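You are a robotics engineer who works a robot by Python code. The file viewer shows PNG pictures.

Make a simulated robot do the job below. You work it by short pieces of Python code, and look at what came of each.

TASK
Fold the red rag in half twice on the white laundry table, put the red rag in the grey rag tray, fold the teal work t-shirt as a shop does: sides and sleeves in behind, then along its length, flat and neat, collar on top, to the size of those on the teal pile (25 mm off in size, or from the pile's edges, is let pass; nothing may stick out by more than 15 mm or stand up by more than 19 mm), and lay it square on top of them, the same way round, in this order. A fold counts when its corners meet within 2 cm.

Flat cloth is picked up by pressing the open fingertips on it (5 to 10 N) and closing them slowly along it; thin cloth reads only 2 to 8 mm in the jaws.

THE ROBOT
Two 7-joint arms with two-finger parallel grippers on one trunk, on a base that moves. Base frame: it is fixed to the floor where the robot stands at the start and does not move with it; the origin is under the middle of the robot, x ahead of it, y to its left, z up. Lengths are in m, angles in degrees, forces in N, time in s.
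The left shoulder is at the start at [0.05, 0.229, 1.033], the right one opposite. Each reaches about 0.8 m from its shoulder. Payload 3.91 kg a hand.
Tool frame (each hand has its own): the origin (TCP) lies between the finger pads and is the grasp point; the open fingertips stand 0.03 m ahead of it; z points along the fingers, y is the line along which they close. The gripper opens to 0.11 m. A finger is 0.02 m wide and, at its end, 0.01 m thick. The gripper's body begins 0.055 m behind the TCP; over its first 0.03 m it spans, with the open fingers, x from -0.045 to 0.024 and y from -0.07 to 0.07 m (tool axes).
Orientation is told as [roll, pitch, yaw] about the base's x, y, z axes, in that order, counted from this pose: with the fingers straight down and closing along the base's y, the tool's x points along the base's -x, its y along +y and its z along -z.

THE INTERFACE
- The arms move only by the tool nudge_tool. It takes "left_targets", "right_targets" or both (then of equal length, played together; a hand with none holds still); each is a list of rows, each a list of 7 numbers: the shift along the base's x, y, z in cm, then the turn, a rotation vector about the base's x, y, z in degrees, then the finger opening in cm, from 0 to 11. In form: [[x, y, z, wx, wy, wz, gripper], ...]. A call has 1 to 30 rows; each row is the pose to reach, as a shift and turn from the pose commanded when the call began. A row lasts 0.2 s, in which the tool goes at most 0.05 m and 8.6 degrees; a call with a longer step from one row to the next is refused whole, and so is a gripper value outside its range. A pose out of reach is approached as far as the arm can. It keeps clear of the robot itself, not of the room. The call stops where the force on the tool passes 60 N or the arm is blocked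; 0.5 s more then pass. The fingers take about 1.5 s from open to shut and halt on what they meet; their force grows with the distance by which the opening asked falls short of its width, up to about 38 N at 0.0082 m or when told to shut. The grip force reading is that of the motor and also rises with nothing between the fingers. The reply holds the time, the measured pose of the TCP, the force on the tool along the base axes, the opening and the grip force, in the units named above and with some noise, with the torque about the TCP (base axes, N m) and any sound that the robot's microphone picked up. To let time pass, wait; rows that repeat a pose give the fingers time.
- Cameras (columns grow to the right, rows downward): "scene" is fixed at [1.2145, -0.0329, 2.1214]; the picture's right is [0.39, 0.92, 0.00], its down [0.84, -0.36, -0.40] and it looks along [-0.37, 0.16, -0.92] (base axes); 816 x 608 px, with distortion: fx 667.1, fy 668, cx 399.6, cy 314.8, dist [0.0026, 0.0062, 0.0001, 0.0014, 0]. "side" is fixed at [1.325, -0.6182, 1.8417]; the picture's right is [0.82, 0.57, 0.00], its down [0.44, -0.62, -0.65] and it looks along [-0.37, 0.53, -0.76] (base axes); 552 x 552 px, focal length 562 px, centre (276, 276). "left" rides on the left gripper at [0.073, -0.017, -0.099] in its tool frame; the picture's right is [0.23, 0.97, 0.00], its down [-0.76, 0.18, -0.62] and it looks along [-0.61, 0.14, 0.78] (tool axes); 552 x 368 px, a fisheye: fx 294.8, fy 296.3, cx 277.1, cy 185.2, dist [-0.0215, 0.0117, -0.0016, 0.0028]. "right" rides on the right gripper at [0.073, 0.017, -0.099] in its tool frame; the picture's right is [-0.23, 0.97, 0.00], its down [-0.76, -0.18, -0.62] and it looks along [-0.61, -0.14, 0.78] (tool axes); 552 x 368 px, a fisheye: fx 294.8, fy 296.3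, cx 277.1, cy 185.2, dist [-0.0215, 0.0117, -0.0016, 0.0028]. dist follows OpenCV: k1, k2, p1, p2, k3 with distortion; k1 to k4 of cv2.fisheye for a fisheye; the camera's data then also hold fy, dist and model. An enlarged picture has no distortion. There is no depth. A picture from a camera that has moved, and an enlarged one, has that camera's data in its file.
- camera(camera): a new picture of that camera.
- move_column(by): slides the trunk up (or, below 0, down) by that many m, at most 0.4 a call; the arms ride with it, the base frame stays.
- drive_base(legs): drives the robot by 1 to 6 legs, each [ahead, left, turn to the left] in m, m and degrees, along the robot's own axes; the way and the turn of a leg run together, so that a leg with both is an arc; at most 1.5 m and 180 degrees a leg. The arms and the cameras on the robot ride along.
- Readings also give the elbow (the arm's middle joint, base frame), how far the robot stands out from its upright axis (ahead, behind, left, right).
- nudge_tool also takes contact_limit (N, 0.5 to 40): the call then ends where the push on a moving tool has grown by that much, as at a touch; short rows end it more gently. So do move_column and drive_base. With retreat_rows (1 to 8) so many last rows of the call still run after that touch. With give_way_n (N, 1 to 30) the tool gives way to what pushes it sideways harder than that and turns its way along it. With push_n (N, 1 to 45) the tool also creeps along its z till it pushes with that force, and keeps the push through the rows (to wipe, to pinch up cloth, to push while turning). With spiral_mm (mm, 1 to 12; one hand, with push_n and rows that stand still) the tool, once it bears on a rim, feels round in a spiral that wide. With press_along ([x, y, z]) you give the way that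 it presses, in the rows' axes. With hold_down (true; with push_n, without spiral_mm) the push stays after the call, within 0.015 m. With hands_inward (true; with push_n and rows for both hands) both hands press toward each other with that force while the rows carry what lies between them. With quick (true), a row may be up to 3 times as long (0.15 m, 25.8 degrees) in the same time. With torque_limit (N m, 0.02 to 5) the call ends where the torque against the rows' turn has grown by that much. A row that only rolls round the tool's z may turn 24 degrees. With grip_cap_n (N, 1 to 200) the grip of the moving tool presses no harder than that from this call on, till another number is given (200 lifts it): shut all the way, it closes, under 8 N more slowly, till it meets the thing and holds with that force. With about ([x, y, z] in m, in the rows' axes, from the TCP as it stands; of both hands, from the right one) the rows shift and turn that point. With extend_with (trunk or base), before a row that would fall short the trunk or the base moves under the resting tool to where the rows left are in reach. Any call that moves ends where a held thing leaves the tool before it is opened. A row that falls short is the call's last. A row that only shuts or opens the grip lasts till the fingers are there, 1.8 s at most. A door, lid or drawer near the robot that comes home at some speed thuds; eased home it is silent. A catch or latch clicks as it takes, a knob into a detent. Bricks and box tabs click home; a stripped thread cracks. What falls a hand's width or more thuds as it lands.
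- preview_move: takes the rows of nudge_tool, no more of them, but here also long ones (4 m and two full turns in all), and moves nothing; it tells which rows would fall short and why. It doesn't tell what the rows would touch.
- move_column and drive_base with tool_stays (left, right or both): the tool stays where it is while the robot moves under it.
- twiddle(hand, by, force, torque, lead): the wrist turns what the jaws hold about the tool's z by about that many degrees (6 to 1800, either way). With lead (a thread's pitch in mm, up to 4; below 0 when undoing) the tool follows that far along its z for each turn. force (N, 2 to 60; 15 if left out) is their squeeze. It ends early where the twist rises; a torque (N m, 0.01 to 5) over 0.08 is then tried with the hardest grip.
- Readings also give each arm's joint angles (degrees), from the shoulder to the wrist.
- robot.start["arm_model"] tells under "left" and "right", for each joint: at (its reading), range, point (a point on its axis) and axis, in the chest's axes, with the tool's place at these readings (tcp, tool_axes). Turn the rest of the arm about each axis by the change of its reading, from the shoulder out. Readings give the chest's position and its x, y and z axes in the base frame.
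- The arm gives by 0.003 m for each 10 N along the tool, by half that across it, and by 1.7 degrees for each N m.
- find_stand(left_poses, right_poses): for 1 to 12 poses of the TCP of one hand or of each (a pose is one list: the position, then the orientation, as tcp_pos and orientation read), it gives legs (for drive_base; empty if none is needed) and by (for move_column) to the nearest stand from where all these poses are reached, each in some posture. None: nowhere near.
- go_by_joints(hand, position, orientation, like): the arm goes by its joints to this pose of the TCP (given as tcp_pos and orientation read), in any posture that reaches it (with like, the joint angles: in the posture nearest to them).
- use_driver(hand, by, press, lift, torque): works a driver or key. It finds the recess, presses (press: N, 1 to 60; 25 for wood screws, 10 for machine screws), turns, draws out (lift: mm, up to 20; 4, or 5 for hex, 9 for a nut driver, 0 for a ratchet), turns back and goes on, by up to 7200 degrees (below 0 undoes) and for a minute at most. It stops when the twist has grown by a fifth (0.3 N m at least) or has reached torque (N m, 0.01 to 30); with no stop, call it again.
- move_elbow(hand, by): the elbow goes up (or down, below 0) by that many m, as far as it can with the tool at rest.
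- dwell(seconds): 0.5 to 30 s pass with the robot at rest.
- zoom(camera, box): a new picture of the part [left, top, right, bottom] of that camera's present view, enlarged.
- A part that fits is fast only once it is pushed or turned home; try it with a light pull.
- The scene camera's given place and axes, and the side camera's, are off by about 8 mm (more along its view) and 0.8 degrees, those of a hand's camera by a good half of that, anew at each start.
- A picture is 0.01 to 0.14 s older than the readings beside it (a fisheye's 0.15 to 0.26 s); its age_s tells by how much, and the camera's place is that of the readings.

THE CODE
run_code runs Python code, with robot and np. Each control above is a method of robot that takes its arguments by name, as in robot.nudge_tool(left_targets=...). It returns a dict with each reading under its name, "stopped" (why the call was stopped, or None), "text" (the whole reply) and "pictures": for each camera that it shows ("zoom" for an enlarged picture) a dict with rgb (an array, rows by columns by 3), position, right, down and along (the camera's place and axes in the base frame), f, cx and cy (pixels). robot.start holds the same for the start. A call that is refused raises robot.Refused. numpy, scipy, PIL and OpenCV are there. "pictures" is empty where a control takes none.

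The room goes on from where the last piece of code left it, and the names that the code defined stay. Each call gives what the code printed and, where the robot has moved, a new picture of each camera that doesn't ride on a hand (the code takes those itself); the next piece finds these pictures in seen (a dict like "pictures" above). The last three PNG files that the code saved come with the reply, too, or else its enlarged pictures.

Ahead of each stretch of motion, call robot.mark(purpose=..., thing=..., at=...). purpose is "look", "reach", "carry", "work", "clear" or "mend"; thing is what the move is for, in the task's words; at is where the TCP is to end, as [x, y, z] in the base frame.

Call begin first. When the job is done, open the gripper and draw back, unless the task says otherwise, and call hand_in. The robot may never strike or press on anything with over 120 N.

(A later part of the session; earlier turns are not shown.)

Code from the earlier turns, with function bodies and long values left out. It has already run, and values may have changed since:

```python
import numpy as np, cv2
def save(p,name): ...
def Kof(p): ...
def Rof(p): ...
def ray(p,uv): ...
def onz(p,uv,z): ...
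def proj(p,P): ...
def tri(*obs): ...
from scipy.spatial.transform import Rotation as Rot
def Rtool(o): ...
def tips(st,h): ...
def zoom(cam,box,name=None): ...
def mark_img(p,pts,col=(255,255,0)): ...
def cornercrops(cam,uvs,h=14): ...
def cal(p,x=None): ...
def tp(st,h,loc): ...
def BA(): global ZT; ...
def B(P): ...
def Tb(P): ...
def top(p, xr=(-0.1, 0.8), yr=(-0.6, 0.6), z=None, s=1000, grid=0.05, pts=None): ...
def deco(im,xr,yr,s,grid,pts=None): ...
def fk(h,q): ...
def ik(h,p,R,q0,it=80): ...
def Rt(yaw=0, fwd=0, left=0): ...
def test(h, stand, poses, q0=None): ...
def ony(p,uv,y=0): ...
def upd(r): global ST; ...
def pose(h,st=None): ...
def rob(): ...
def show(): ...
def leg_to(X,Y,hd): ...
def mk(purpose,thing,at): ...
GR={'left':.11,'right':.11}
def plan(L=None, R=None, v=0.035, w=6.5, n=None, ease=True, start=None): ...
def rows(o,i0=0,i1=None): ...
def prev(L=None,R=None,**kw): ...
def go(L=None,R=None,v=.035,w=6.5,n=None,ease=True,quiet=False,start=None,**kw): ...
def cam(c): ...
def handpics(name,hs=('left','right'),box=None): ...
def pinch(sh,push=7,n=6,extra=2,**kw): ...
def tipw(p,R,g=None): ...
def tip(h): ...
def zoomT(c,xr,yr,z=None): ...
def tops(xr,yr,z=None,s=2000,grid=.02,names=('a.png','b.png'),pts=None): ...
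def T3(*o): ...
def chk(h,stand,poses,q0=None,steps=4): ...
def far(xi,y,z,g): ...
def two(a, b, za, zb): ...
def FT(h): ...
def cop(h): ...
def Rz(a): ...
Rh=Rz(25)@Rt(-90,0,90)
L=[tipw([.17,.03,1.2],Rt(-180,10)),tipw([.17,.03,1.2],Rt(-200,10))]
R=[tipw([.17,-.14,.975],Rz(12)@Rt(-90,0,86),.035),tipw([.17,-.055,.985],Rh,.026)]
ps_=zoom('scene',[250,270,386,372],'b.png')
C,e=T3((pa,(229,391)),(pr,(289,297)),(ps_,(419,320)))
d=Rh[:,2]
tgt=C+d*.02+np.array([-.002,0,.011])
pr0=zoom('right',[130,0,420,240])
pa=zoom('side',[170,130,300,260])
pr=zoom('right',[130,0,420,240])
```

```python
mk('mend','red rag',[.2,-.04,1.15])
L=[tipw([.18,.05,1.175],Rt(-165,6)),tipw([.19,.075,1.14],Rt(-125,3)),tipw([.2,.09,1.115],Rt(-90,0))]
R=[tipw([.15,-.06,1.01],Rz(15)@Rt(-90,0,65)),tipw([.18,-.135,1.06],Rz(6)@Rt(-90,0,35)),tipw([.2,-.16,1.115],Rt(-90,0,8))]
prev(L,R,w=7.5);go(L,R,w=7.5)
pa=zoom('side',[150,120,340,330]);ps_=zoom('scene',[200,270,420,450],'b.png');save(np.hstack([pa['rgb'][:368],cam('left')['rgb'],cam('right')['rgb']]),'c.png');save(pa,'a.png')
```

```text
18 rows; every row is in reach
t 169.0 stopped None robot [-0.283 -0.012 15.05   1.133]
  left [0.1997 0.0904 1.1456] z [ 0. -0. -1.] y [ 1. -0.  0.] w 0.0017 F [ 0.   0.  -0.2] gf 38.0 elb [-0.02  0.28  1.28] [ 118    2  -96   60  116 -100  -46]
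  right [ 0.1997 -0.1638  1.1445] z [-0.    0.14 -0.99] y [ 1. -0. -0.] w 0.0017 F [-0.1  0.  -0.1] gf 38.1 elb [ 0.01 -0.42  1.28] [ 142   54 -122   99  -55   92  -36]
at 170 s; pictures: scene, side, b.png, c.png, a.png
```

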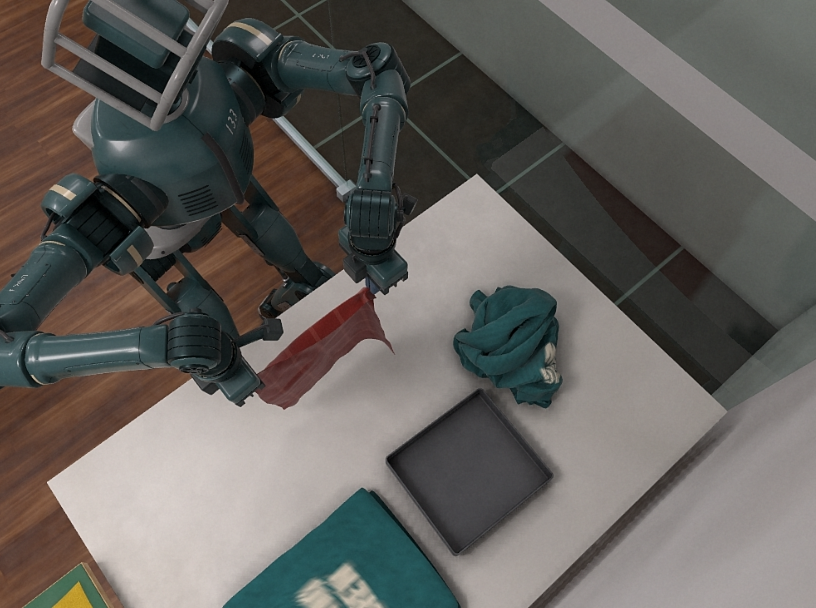

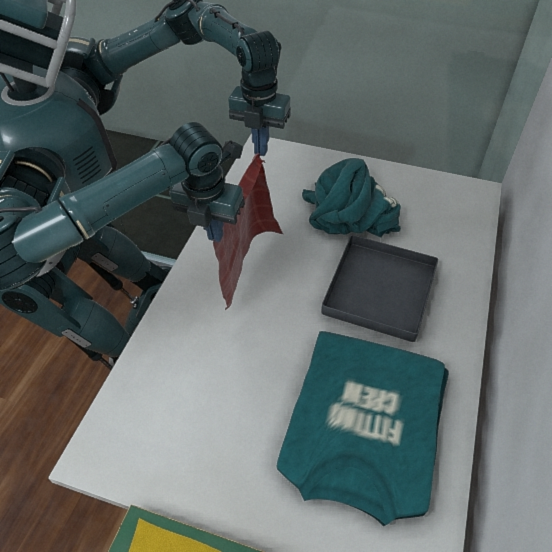

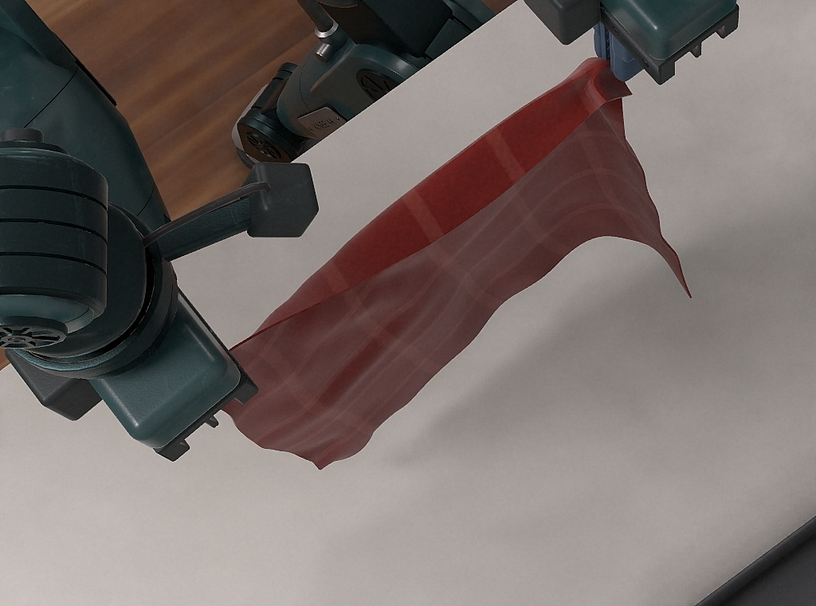

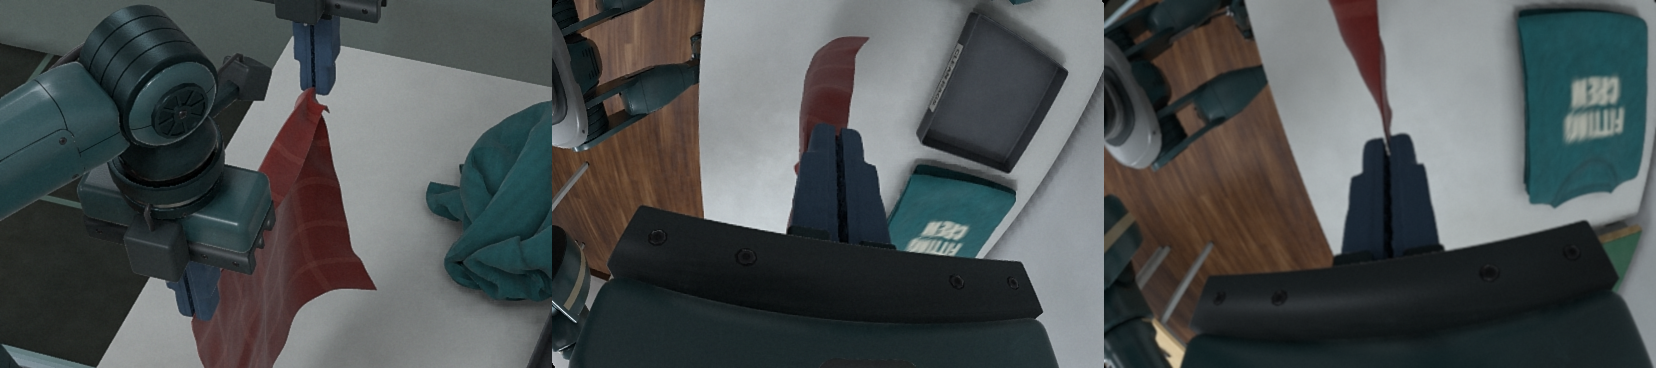

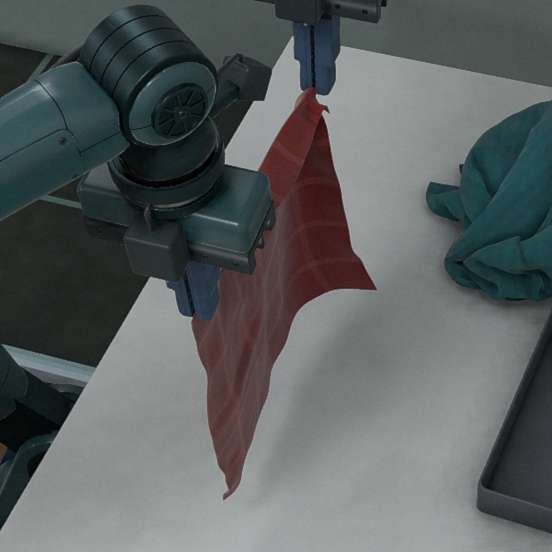

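```python
mk('work','red rag',[.085,-.04,.97])
path=[(.245,1.11,10),(.27,1.09,14),(.235,1.055,12),(.15,.99,5),(.085,.945,0)]
L=[tipw([x,.094,z],Rt(-90,a)) for x,z,a in path];R=[tipw([x,-.163,z],Rt(-90,a,6)) for x,z,a in path]
prev(L,R,v=.03);go(L,R,v=.03)
xr,yr=(.02,.32),(-.22,.14)
ps=tops(xr,yr,ZT+.002,2500,.02,names=('a.png','c.png'));zoom('side',[150,190,310,350],'b.png')
```

```text
13 rows; every row is in reach
t 173.6 stopped None robot [-0.283 -0.012 15.05   1.134]
  left [0.0846 0.0937 0.9748] z [ 0.01 -0.   -1.  ] y [ 1.   -0.    0.01] w 0.0017 F [ 0.3 -0.8 -0.2] gf 37.7 elb [-0.03  0.36  1.23] [ 109   16 -105  106  105  -76  -19]
  right [ 0.0845 -0.1662  0.9746] z [ 0.    0.1  -0.99] y [1. 0. 0.] w 0.0017 F [0.2 0.7 0.1] gf 37.7 elb [-0.   -0.47  1.19] [ 126   71 -122  137  -80   78  -14]
at 174 s; pictures: scene, side, a.png, c.png, b.png
```

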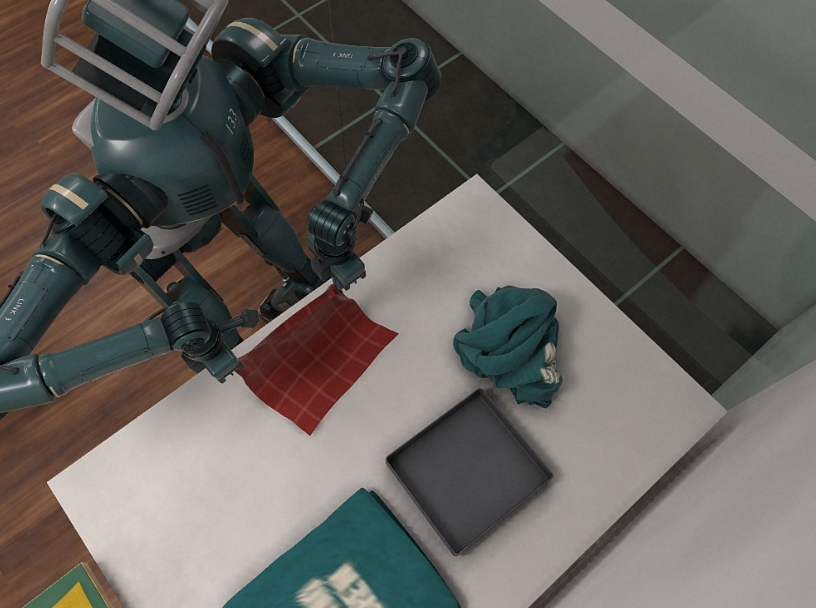

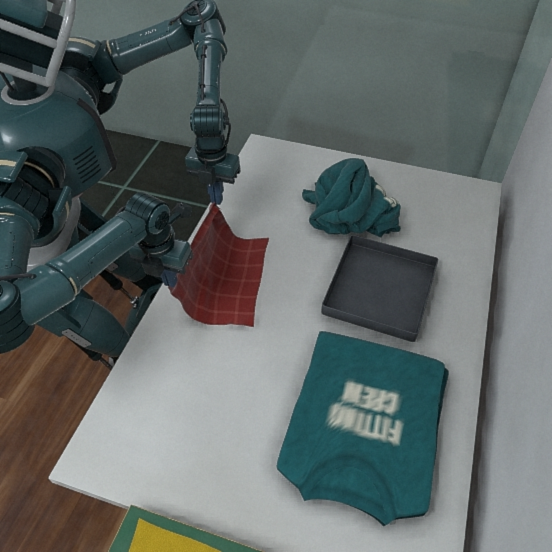

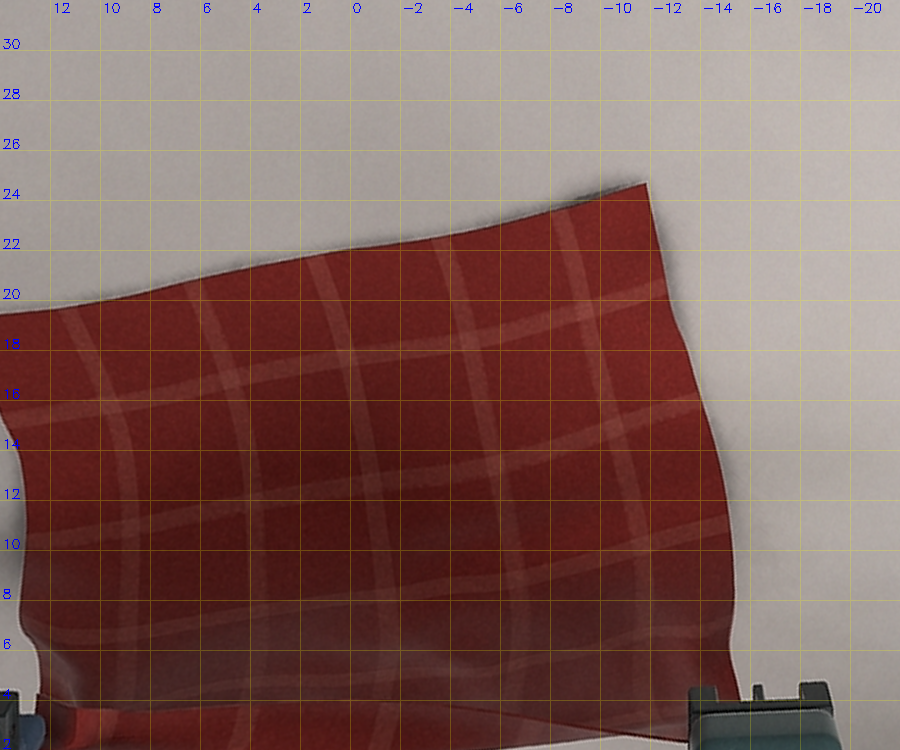

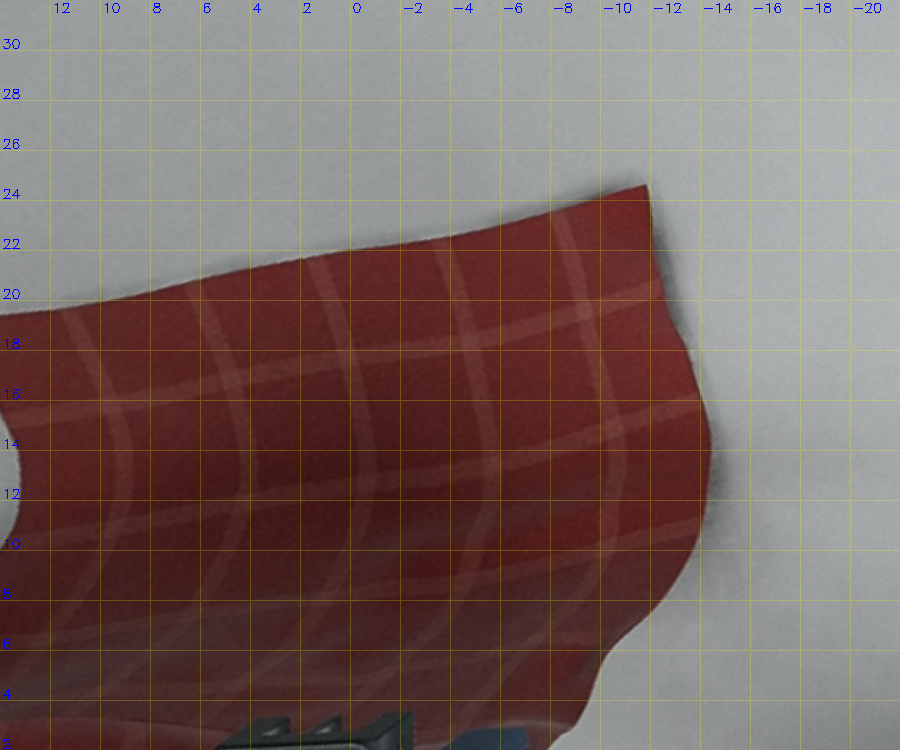

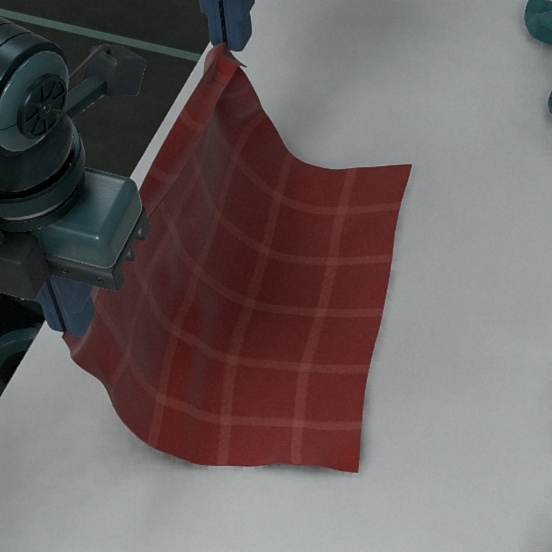

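```python
s=cam('scene');cr=Tb(onz(cal(s),[(310.5,435.5),(398.5,333.5)],ZT+.002));print(cr)
cR,cL=cr[0][:2],cr[1][:2];uh=(cL-cR)/np.linalg.norm(cL-cR);vh=np.array([uh[1],-uh[0]]);ang=np.degrees(np.arctan2(vh[1],vh[0]));print(ang,np.linalg.norm(cL-cR))
def foldw(s,h,aL,aR):
    return tipw(np.r_[cL-.012*uh+(s-.141-.006)*vh,ZT+h],Rz(ang)@Rt(-90,aL)),tipw(np.r_[cR+.013*uh+(s-.141)*vh,ZT+h],Rz(ang)@Rt(-90,aR,4))
W=[foldw(.012,.125,0,-5),foldw(.055,.085,-5,-20),foldw(.092,.045,-8,-33)]
L=[w[0] for w in W];R=[w[1] for w in W];print(L[-1][0],R[-1][0])
mk('work','red rag',(L[-1][0]+R[-1][0])/2)
prev(L,R,v=.022);go(L,R,v=.022)
xr,yr=(.02,.28),(-.18,.18)
ps=tops(xr,yr,ZT+.004,2500,.02,names=('a.png','c.png'));save(np.hstack([zoom('left',[130,20,430,240])['rgb'],zoom('right',[130,20,430,240])['rgb']]),'b.png')
```

```text
[[ 0.2469 -0.1166  0.8   ]
 [ 0.1919  0.156   0.8   ]]
11.405932942861893 0.2780543632784668
[0.1445 0.1341 0.8727] [ 0.2127 -0.1123  0.8681]
10 rows; every row is in reach
t 176.3 stopped None robot [-0.283 -0.012 15.05   1.134]
  left [0.145  0.1339 0.8723] z [-0.14 -0.03 -0.99] y [ 0.97  0.19 -0.14] w 0.0017 F [ 0.2 -0.2  0. ] gf 37.6 elb [-0.01  0.36  1.16] [  96   14 -111   85  105  -75  -27]
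  right [ 0.2125 -0.1127  0.8677] z [-0.55 -0.04 -0.84] y [ 0.82  0.18 -0.54] w 0.0017 F [-0.4  0.2  0.3] gf 37.7 elb [ 0.12 -0.3   1.15] [  95   34 -120   73  -54   90  -56]
at 176 s; pictures: scene, side, a.png, c.png, b.png
```

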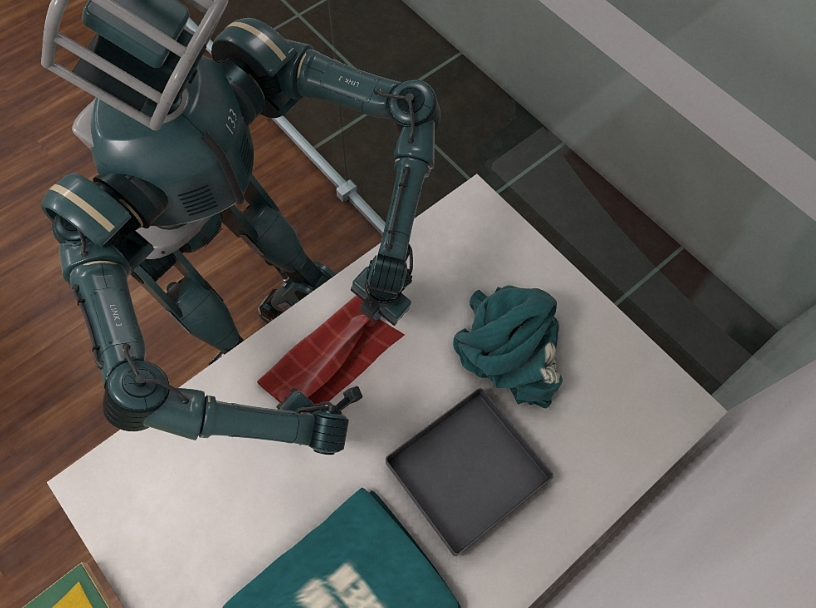

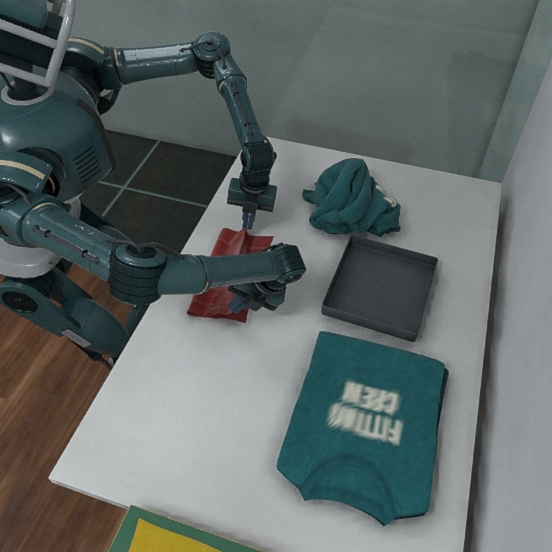

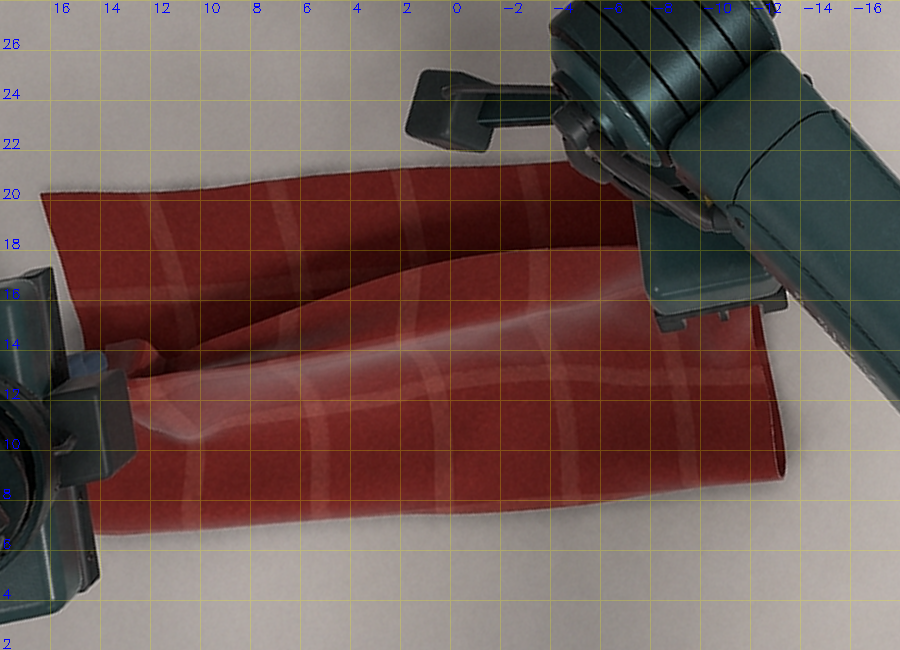

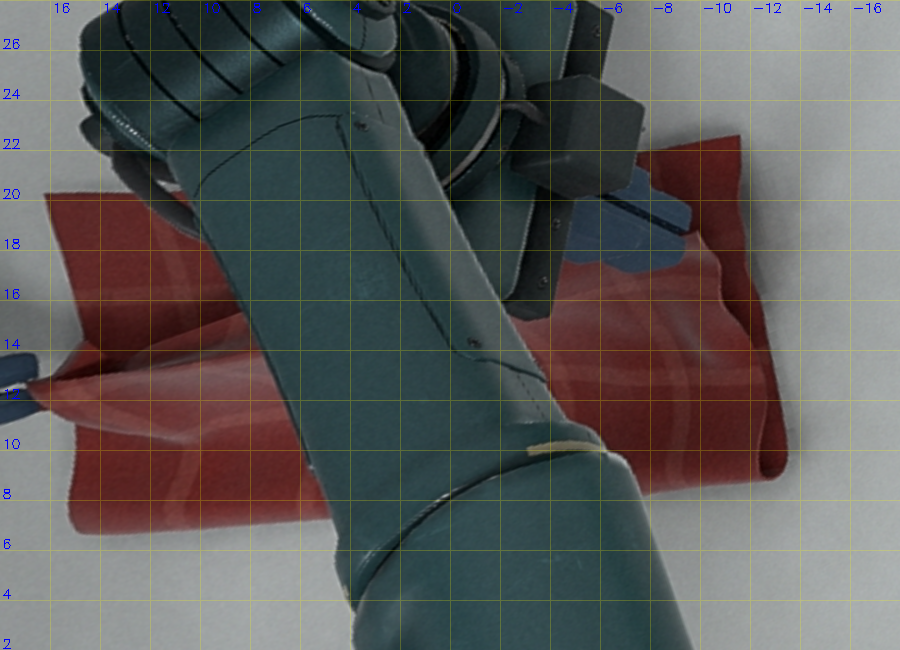

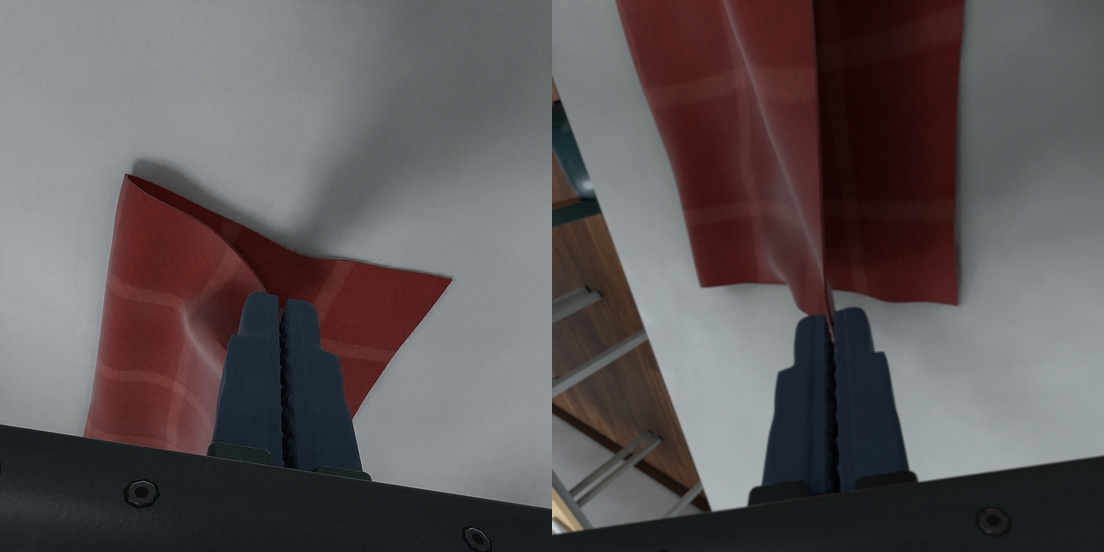

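```python
L=[tipw([.158,.142,.826],Rz(7)@Rt(-90,-12)),tipw([.171,.148,.812],Rz(5)@Rt(-90,-15))]
R=[tipw([.200,-.107,.828],Rz(7)@Rt(-90,-38,3)),tipw([.204,-.102,.815],Rz(5)@Rt(-90,-41,2))]
prev(L,R,v=.012);go(L,R,v=.012)
ps=tops(xr,yr,ZT+.004,2500,.02,names=('a.png',None));save(np.hstack([zoom('left',[130,20,430,240])['rgb'],zoom('right',[130,20,430,240])['rgb']]),'b.png')
```

```text
5 rows; every row is in reach
t 177.8 stopped None robot [-0.283 -0.012 15.05   1.134]
  left [0.1789 0.1491 0.842 ] z [-0.25 -0.02 -0.97] y [ 0.96  0.09 -0.25] w 0.0017 F [ 0.   0.  -0.2] gf 38.2 elb [0.   0.33 1.12] [  89    8 -110   65  108  -82  -46]
  right [ 0.224  -0.1004  0.8381] z [-0.65 -0.04 -0.76] y [ 0.75  0.08 -0.65] w 0.0017 F [-0.2  0.2  0. ] gf 37.7 elb [ 0.13 -0.26  1.11] [  87   26 -119   56  -50   97  -58]
at 178 s; pictures: scene, side, a.png, b.png
```

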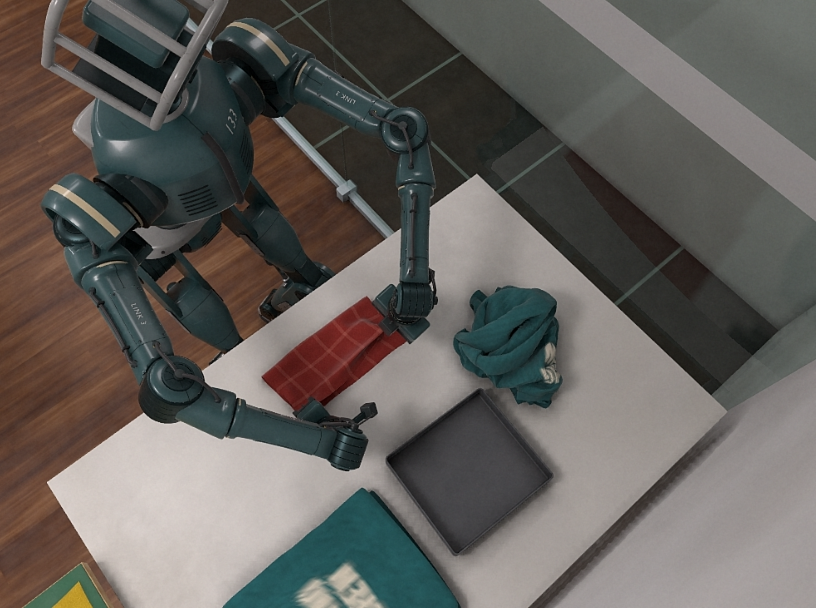

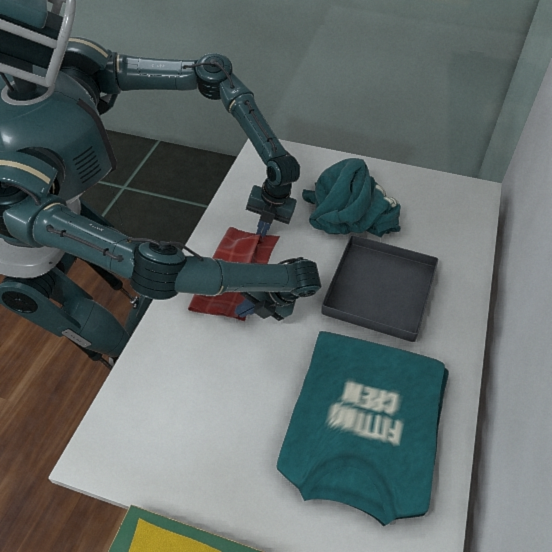

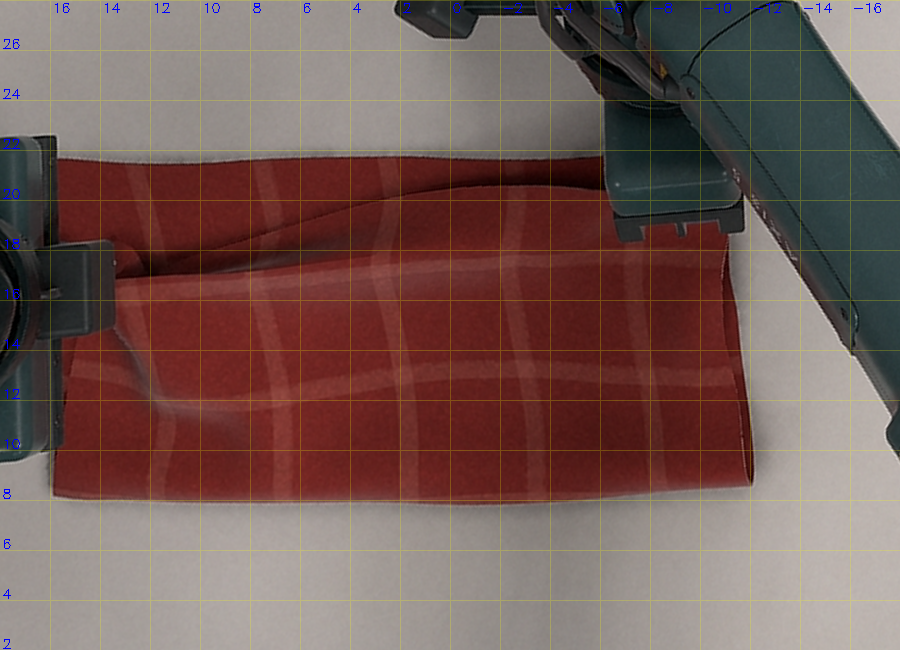

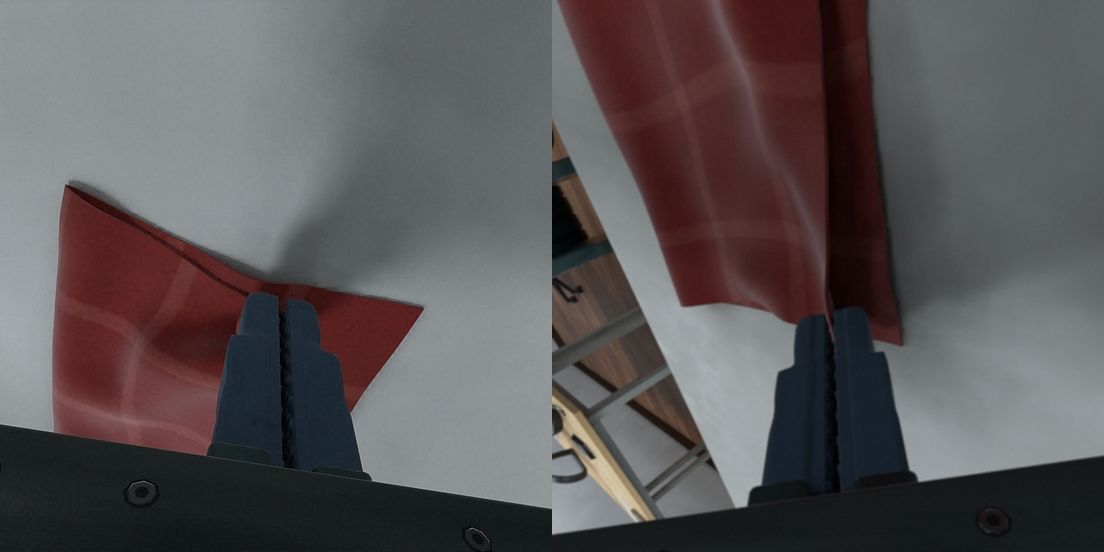

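```python
zoom('scene',[330,285,420,352],'a.png');zoom('side',[215,195,295,275],'b.png')
```

```text
at 178 s; pictures: a.png, b.png
```

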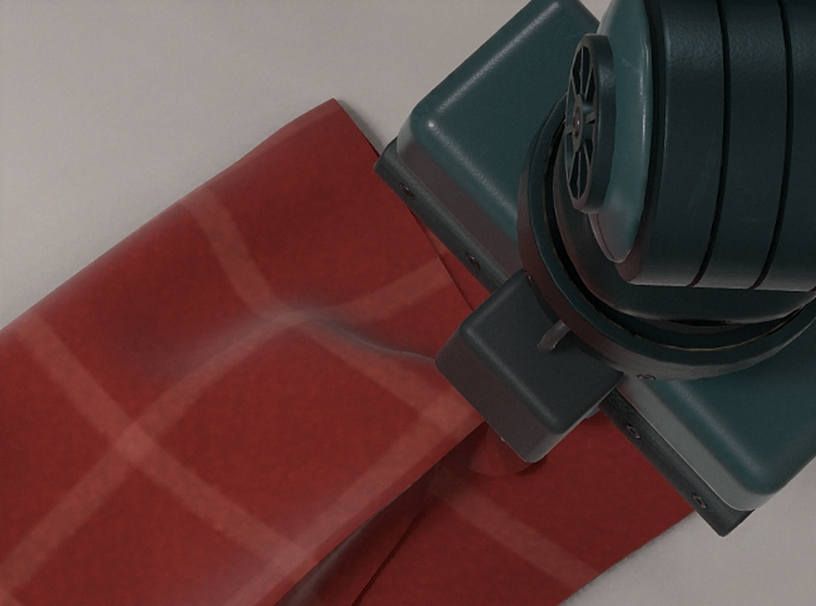

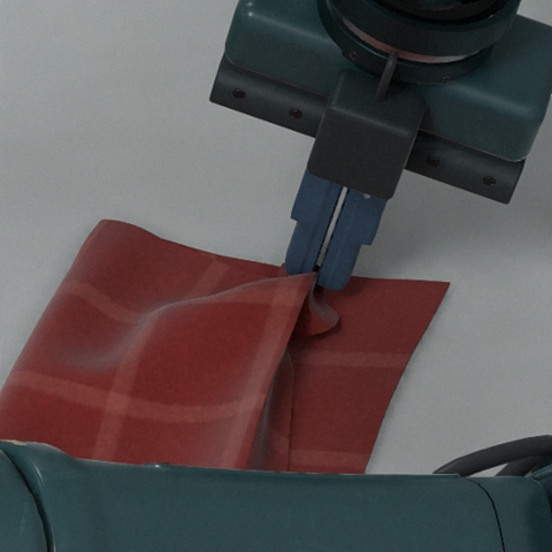

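```python
go([tipw([.176,.148,.838],Rz(3)@Rt(-90,8)),tipw([.18,.148,.835],Rz(3)@Rt(-90,32))],None,v=.015,w=7.5)
p1=zoom('side',[215,195,295,275])
go([tipw([.176,.148,.818],Rz(3)@Rt(-90,28))],None,n=3)
p2=zoom('side',[215,195,295,275]);save(np.hstack([p1['rgb'],p2['rgb'],zoom('left',[130,20,430,240])['rgb']]),'b.png');zoom('scene',[330,285,420,352],'a.png')
```

```text
t 179.9 stopped None robot [-0.283 -0.012 15.05   1.133]
  left [0.1644 0.1474 0.8599] z [ 0.52  0.03 -0.85] y [0.85 0.04 0.52] w 0.0017 F [ 0.  -0.3 -0.1] gf 38.1 elb [-0.03  0.38  1.17] [ 100   20 -122  110   52  -58    6]
  right [ 0.2242 -0.1008  0.8379] z [-0.65 -0.03 -0.76] y [ 0.75  0.08 -0.65] w 0.0017 F [-0.3  0.8 -0.3] gf 37.6 elb [ 0.13 -0.26  1.11] [  87   26 -119   56  -50   97  -58]
t 181.0 stopped None robot [-0.283 -0.012 15.05   1.133]
  left [0.1615 0.1471 0.8447] z [ 0.47  0.03 -0.88] y [0.88 0.05 0.47] w 0.0017 F [-0.1 -0.3 -0.3] gf 38.3 elb [-0.03  0.38  1.16] [  98   19 -122  108   55  -57    3]
  right [ 0.2241 -0.1007  0.8379] z [-0.65 -0.03 -0.76] y [ 0.75  0.08 -0.65] w 0.0017 F [-0.   0.3  0.1] gf 38.4 elb [ 0.13 -0.26  1.11] [  87   26 -119   56  -50   97  -58]
at 181 s; pictures: scene, side, b.png, a.png
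```

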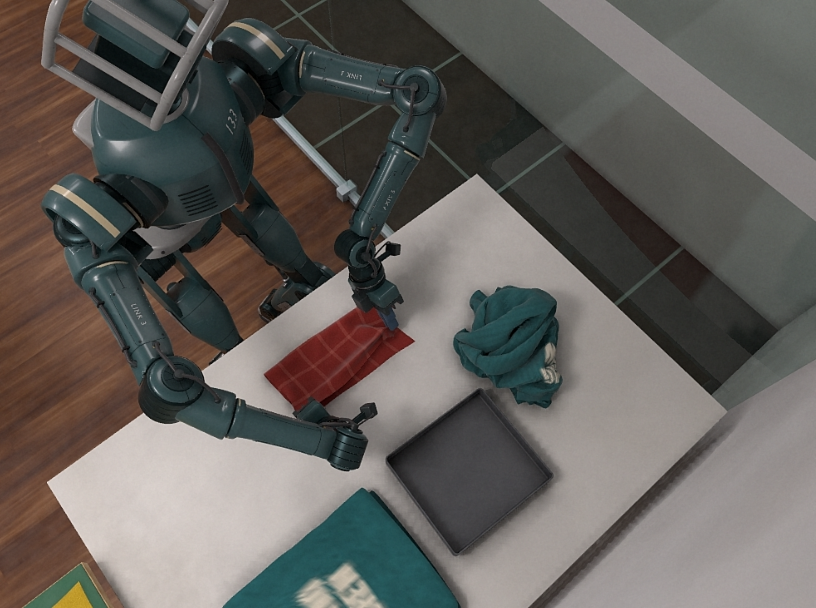

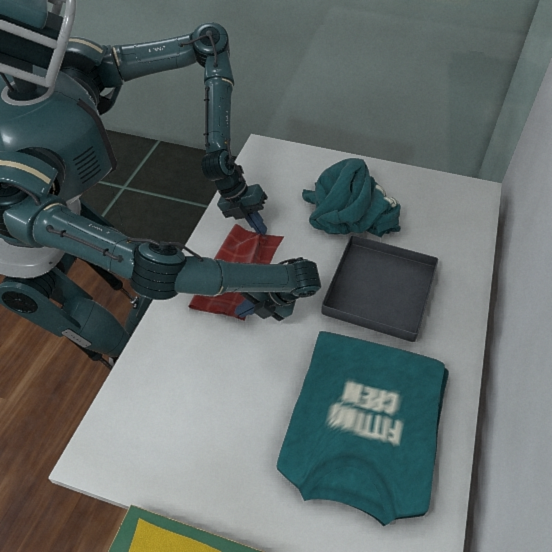

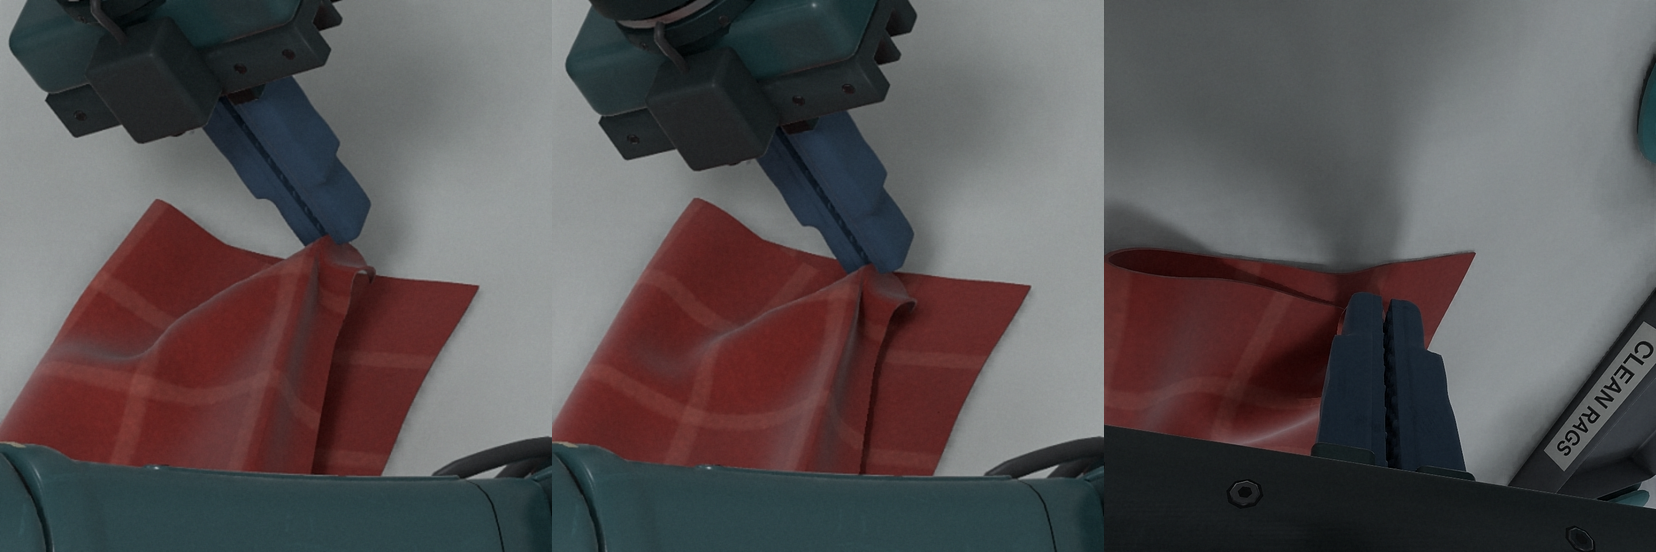

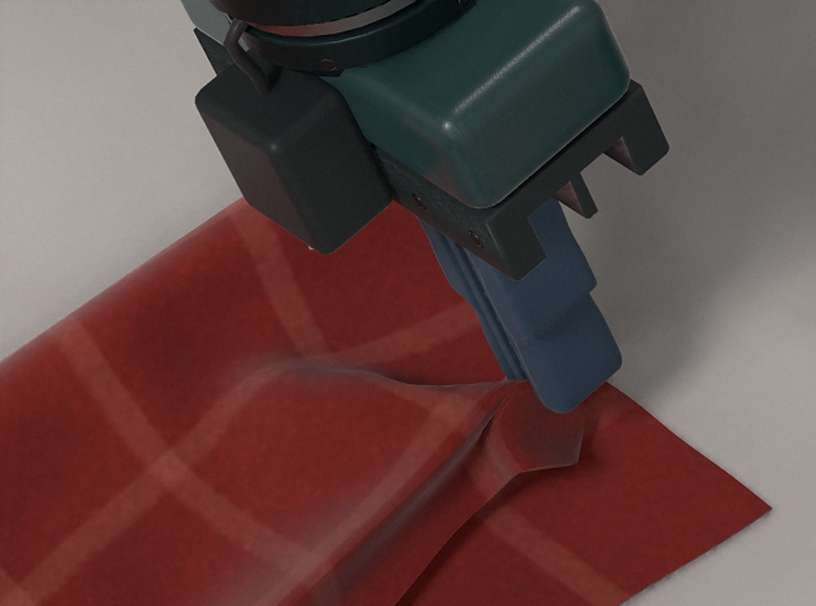

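```python
mk('clear','red rag',[.2,.02,.92])
L=[tipw([.178,.147,.811],Rz(2)@Rt(-90,14),.008),tipw([.193,.147,.807],Rz(2)@Rt(-90,0),.04),tipw([.198,.149,.81],Rz(2)@Rt(-90,0),.05),tipw([.19,.17,.85],Rt(-90,0),.05),tipw([.17,.24,.96],Rt(-75,0),.05)]
R=[tipw([.203,-.102,.817],Rz(5)@Rt(-90,-41,2),.006),tipw([.204,-.102,.821],Rz(5)@Rt(-90,-41,2),.016),tipw([.222,-.102,.826],Rz(5)@Rt(-90,-38,2),.018),tipw([.235,-.10,.86],Rt(-80,-20),.03),tipw([.17,-.12,.97],Rt(-50,0),.04)]
prev(L,R,v=.025);go(L,R,v=.025)
xr,yr=(.04,.26),(-.16,.2)
ps=tops(xr,yr,ZT+.004,2800,.02,names=('a.png','c.png'));save(np.hstack([cam('left')['rgb'],cam('right')['rgb']]),'b.png')
```

```text
17 rows; every row is in reach
t 185.0 stopped None robot [-0.283 -0.012 15.05   1.133]
  left [0.1699 0.2398 0.9897] z [ 0. -0. -1.] y [0.97 0.26 0.  ] w 0.0498 F [ 0.1  0.1 -0.1] gf 0.1 elb [-0.07  0.42  1.23] [ 111   28 -111   89  109  -80  -34]
  right [ 0.1697 -0.1203  1.    ] z [ 0.  0. -1.] y [0.76 0.64 0.  ] w 0.0383 F [0.  0.1 0.1] gf 0.0 elb [ 0.06 -0.4   1.23] [ 122   52 -118  115  -73   80  -58]
at 185 s; pictures: scene, side, a.png, c.png, b.png
```

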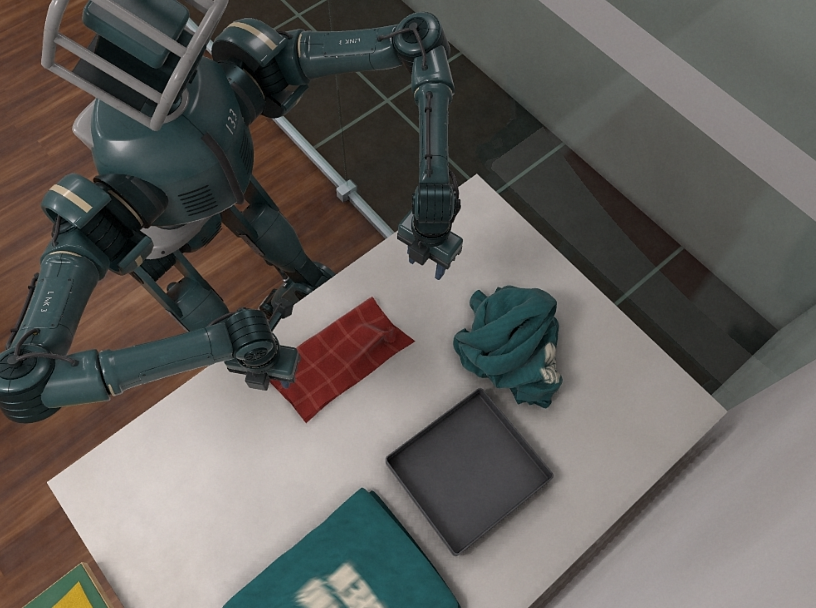

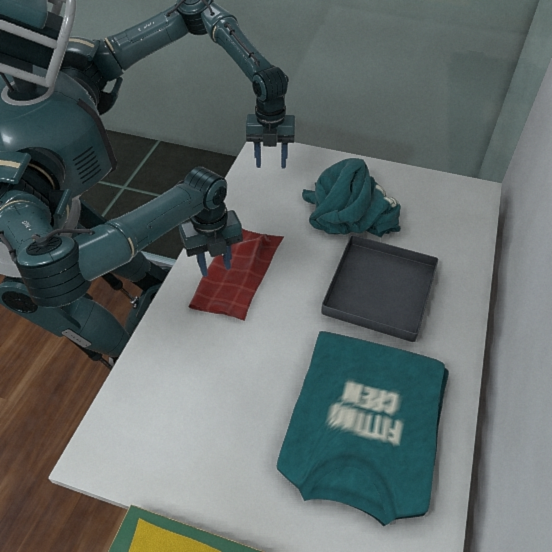

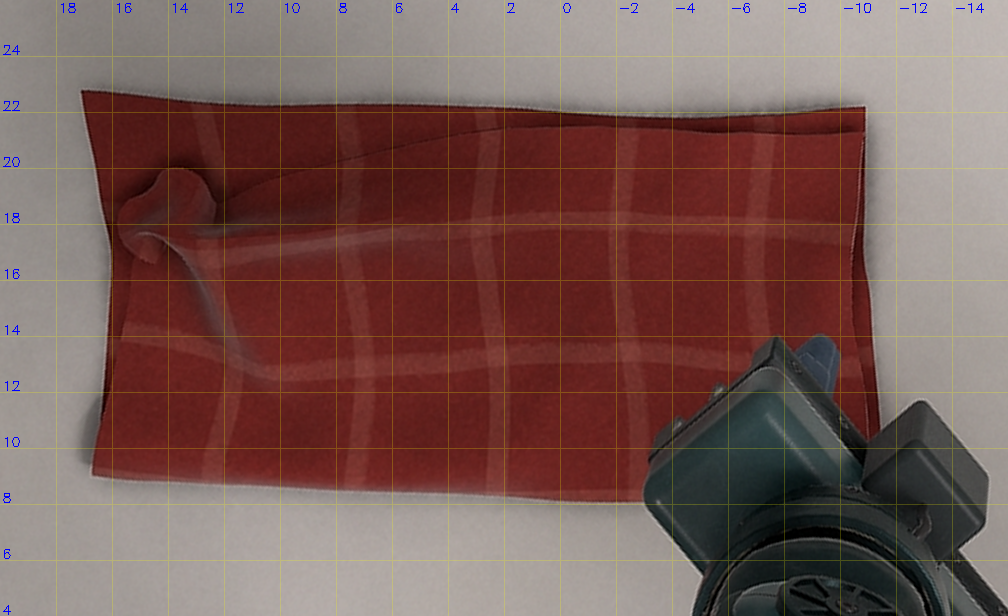

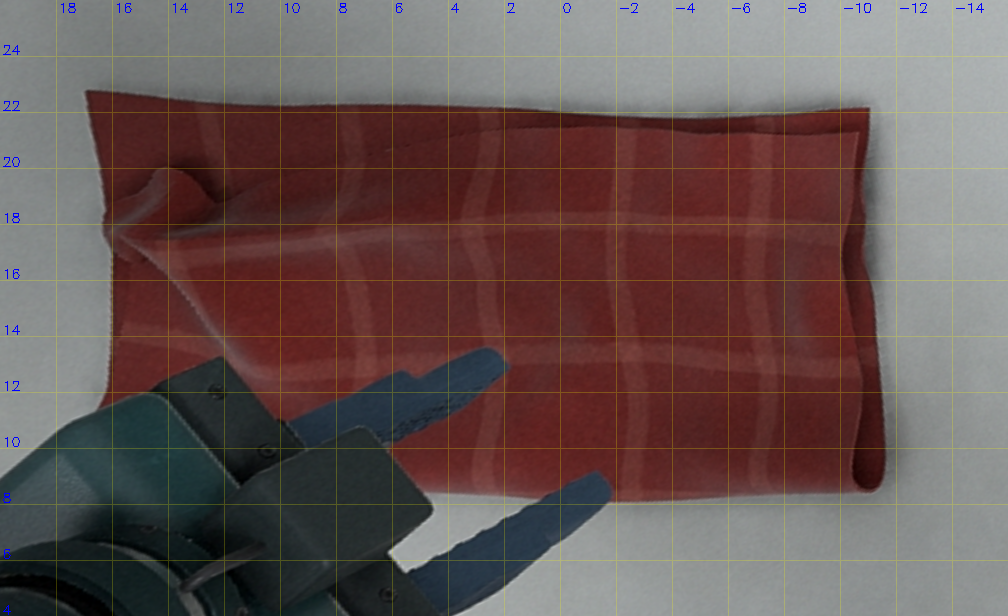

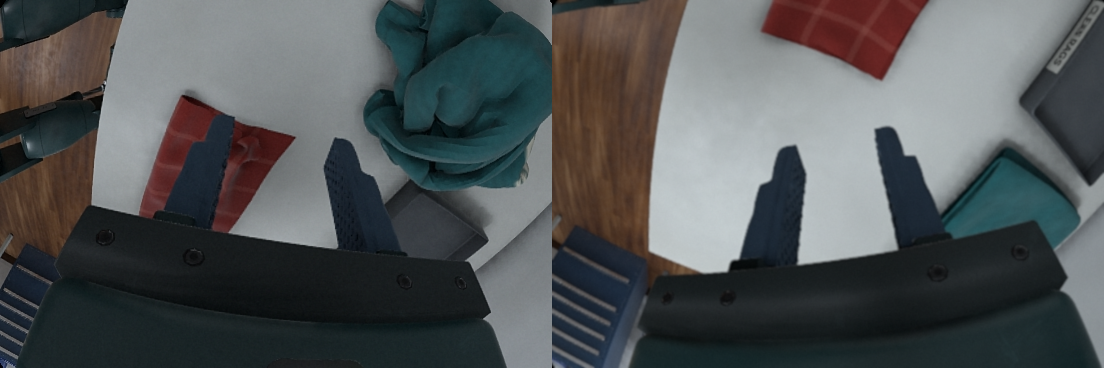

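```python
pl=zoom('left',[205,110,305,210]);pa=zoom('side',[235,210,295,270]);ps_=zoom('scene',[360,310,425,360]);save(np.hstack([pl['rgb'],pa['rgb']]),'a.png');save(ps_,'b.png')
```

```text
at 185 s; pictures: a.png, b.png
```

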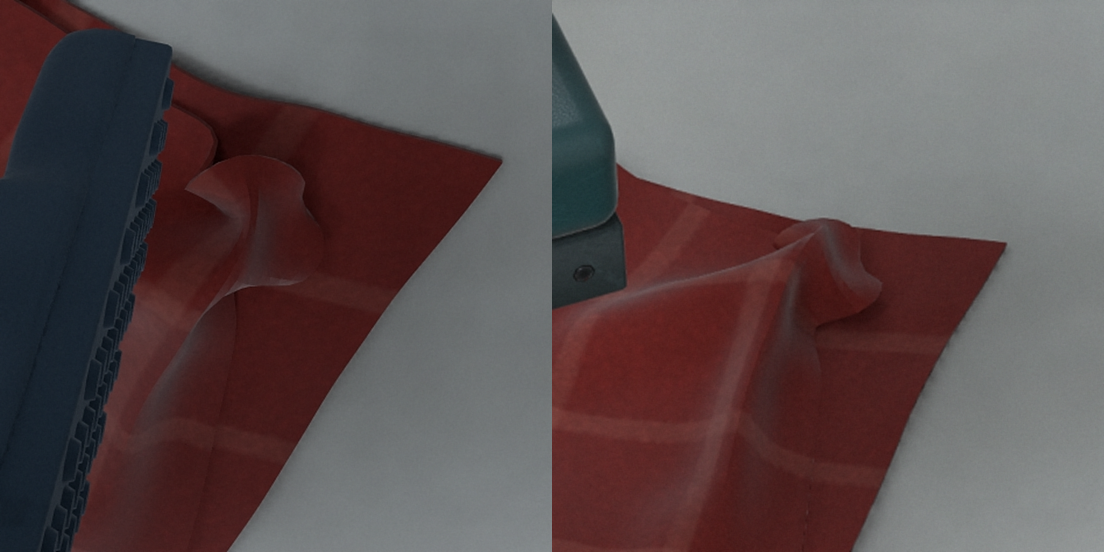

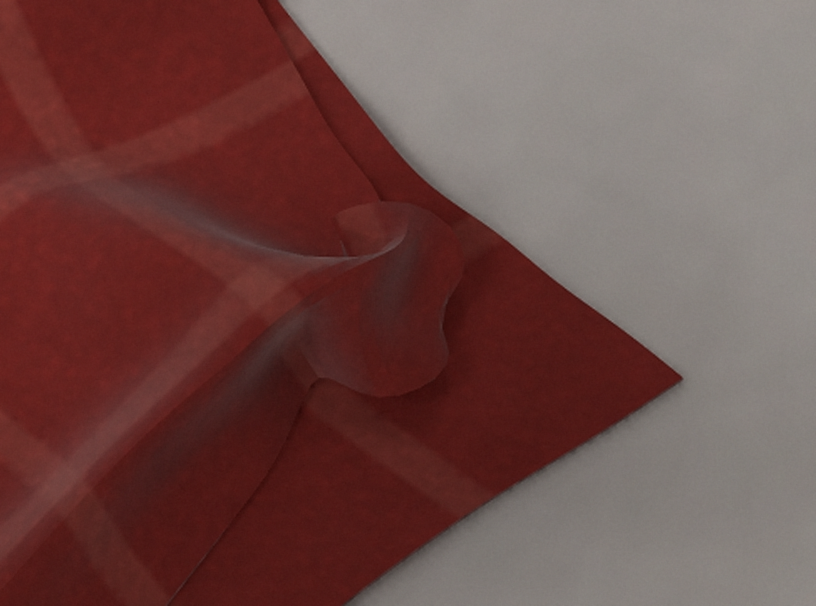

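```python
mk('mend','red rag',[.24,.178,.836])
Rq=Rt(0,0,30);Rb=Rt(-60)
R=[tipw([.13,-.02,.90],Rt(-20,0,18),.02),tipw([.112,.045,.83],Rq,.0),tipw([.112,.048,.812],Rq,.0)]
L=[tipw([.15,.17,.91],Rt(-65),.02),tipw([.146,.128,.86],Rb,.0),tipw([.146,.126,.835],Rb,.0)]
prev(L,R);go(L,R,quiet=True)
r=upd(robot.nudge_tool(right_targets=[[0,0,-.4,0,0,0,0]]*3,push_n=4,press_along=[0,0,-1],hold_down=True))
go([tipw([.148,.128,.809],Rb),tipw([.17,.14,.806],Rb),tipw([.20,.156,.8045],Rb),tipw([.228,.172,.8045],Rb),tipw([.24,.18,.812],Rb),tipw([.235,.185,.86],Rb)],None,v=.014)
pl=zoom('left',[150,60,350,230]);pa=zoom('side',[225,205,305,285]);ps_=zoom('scene',[355,300,435,360]);save(np.hstack([pl['rgb'],pa['rgb']]),'a.png');save(ps_,'b.png')
```

```text
12 rows; every row is in reach
t 192.3 stopped None robot [-0.283 -0.012 15.05   1.133]
  left [0.2346 0.1854 0.8902] z [ 0. -0. -1.] y [ 0.87  0.5  -0.  ] w 0.0 F [ 0.   0.1 -0.2] gf 29.7 elb [-0.01  0.34  1.17] [  97   11 -114   67  106  -72  -23]
  right [0.1121 0.0326 0.8328] z [-0.    0.5  -0.87] y [-0.    0.87  0.5 ] w 0.0 F [-0.3 -0.7  4. ] gf 29.5 elb [ 0.11 -0.33  1.13] [  92   39 -119  117 -106   35  -83]
at 192 s; pictures: scene, side, a.png, b.png
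```

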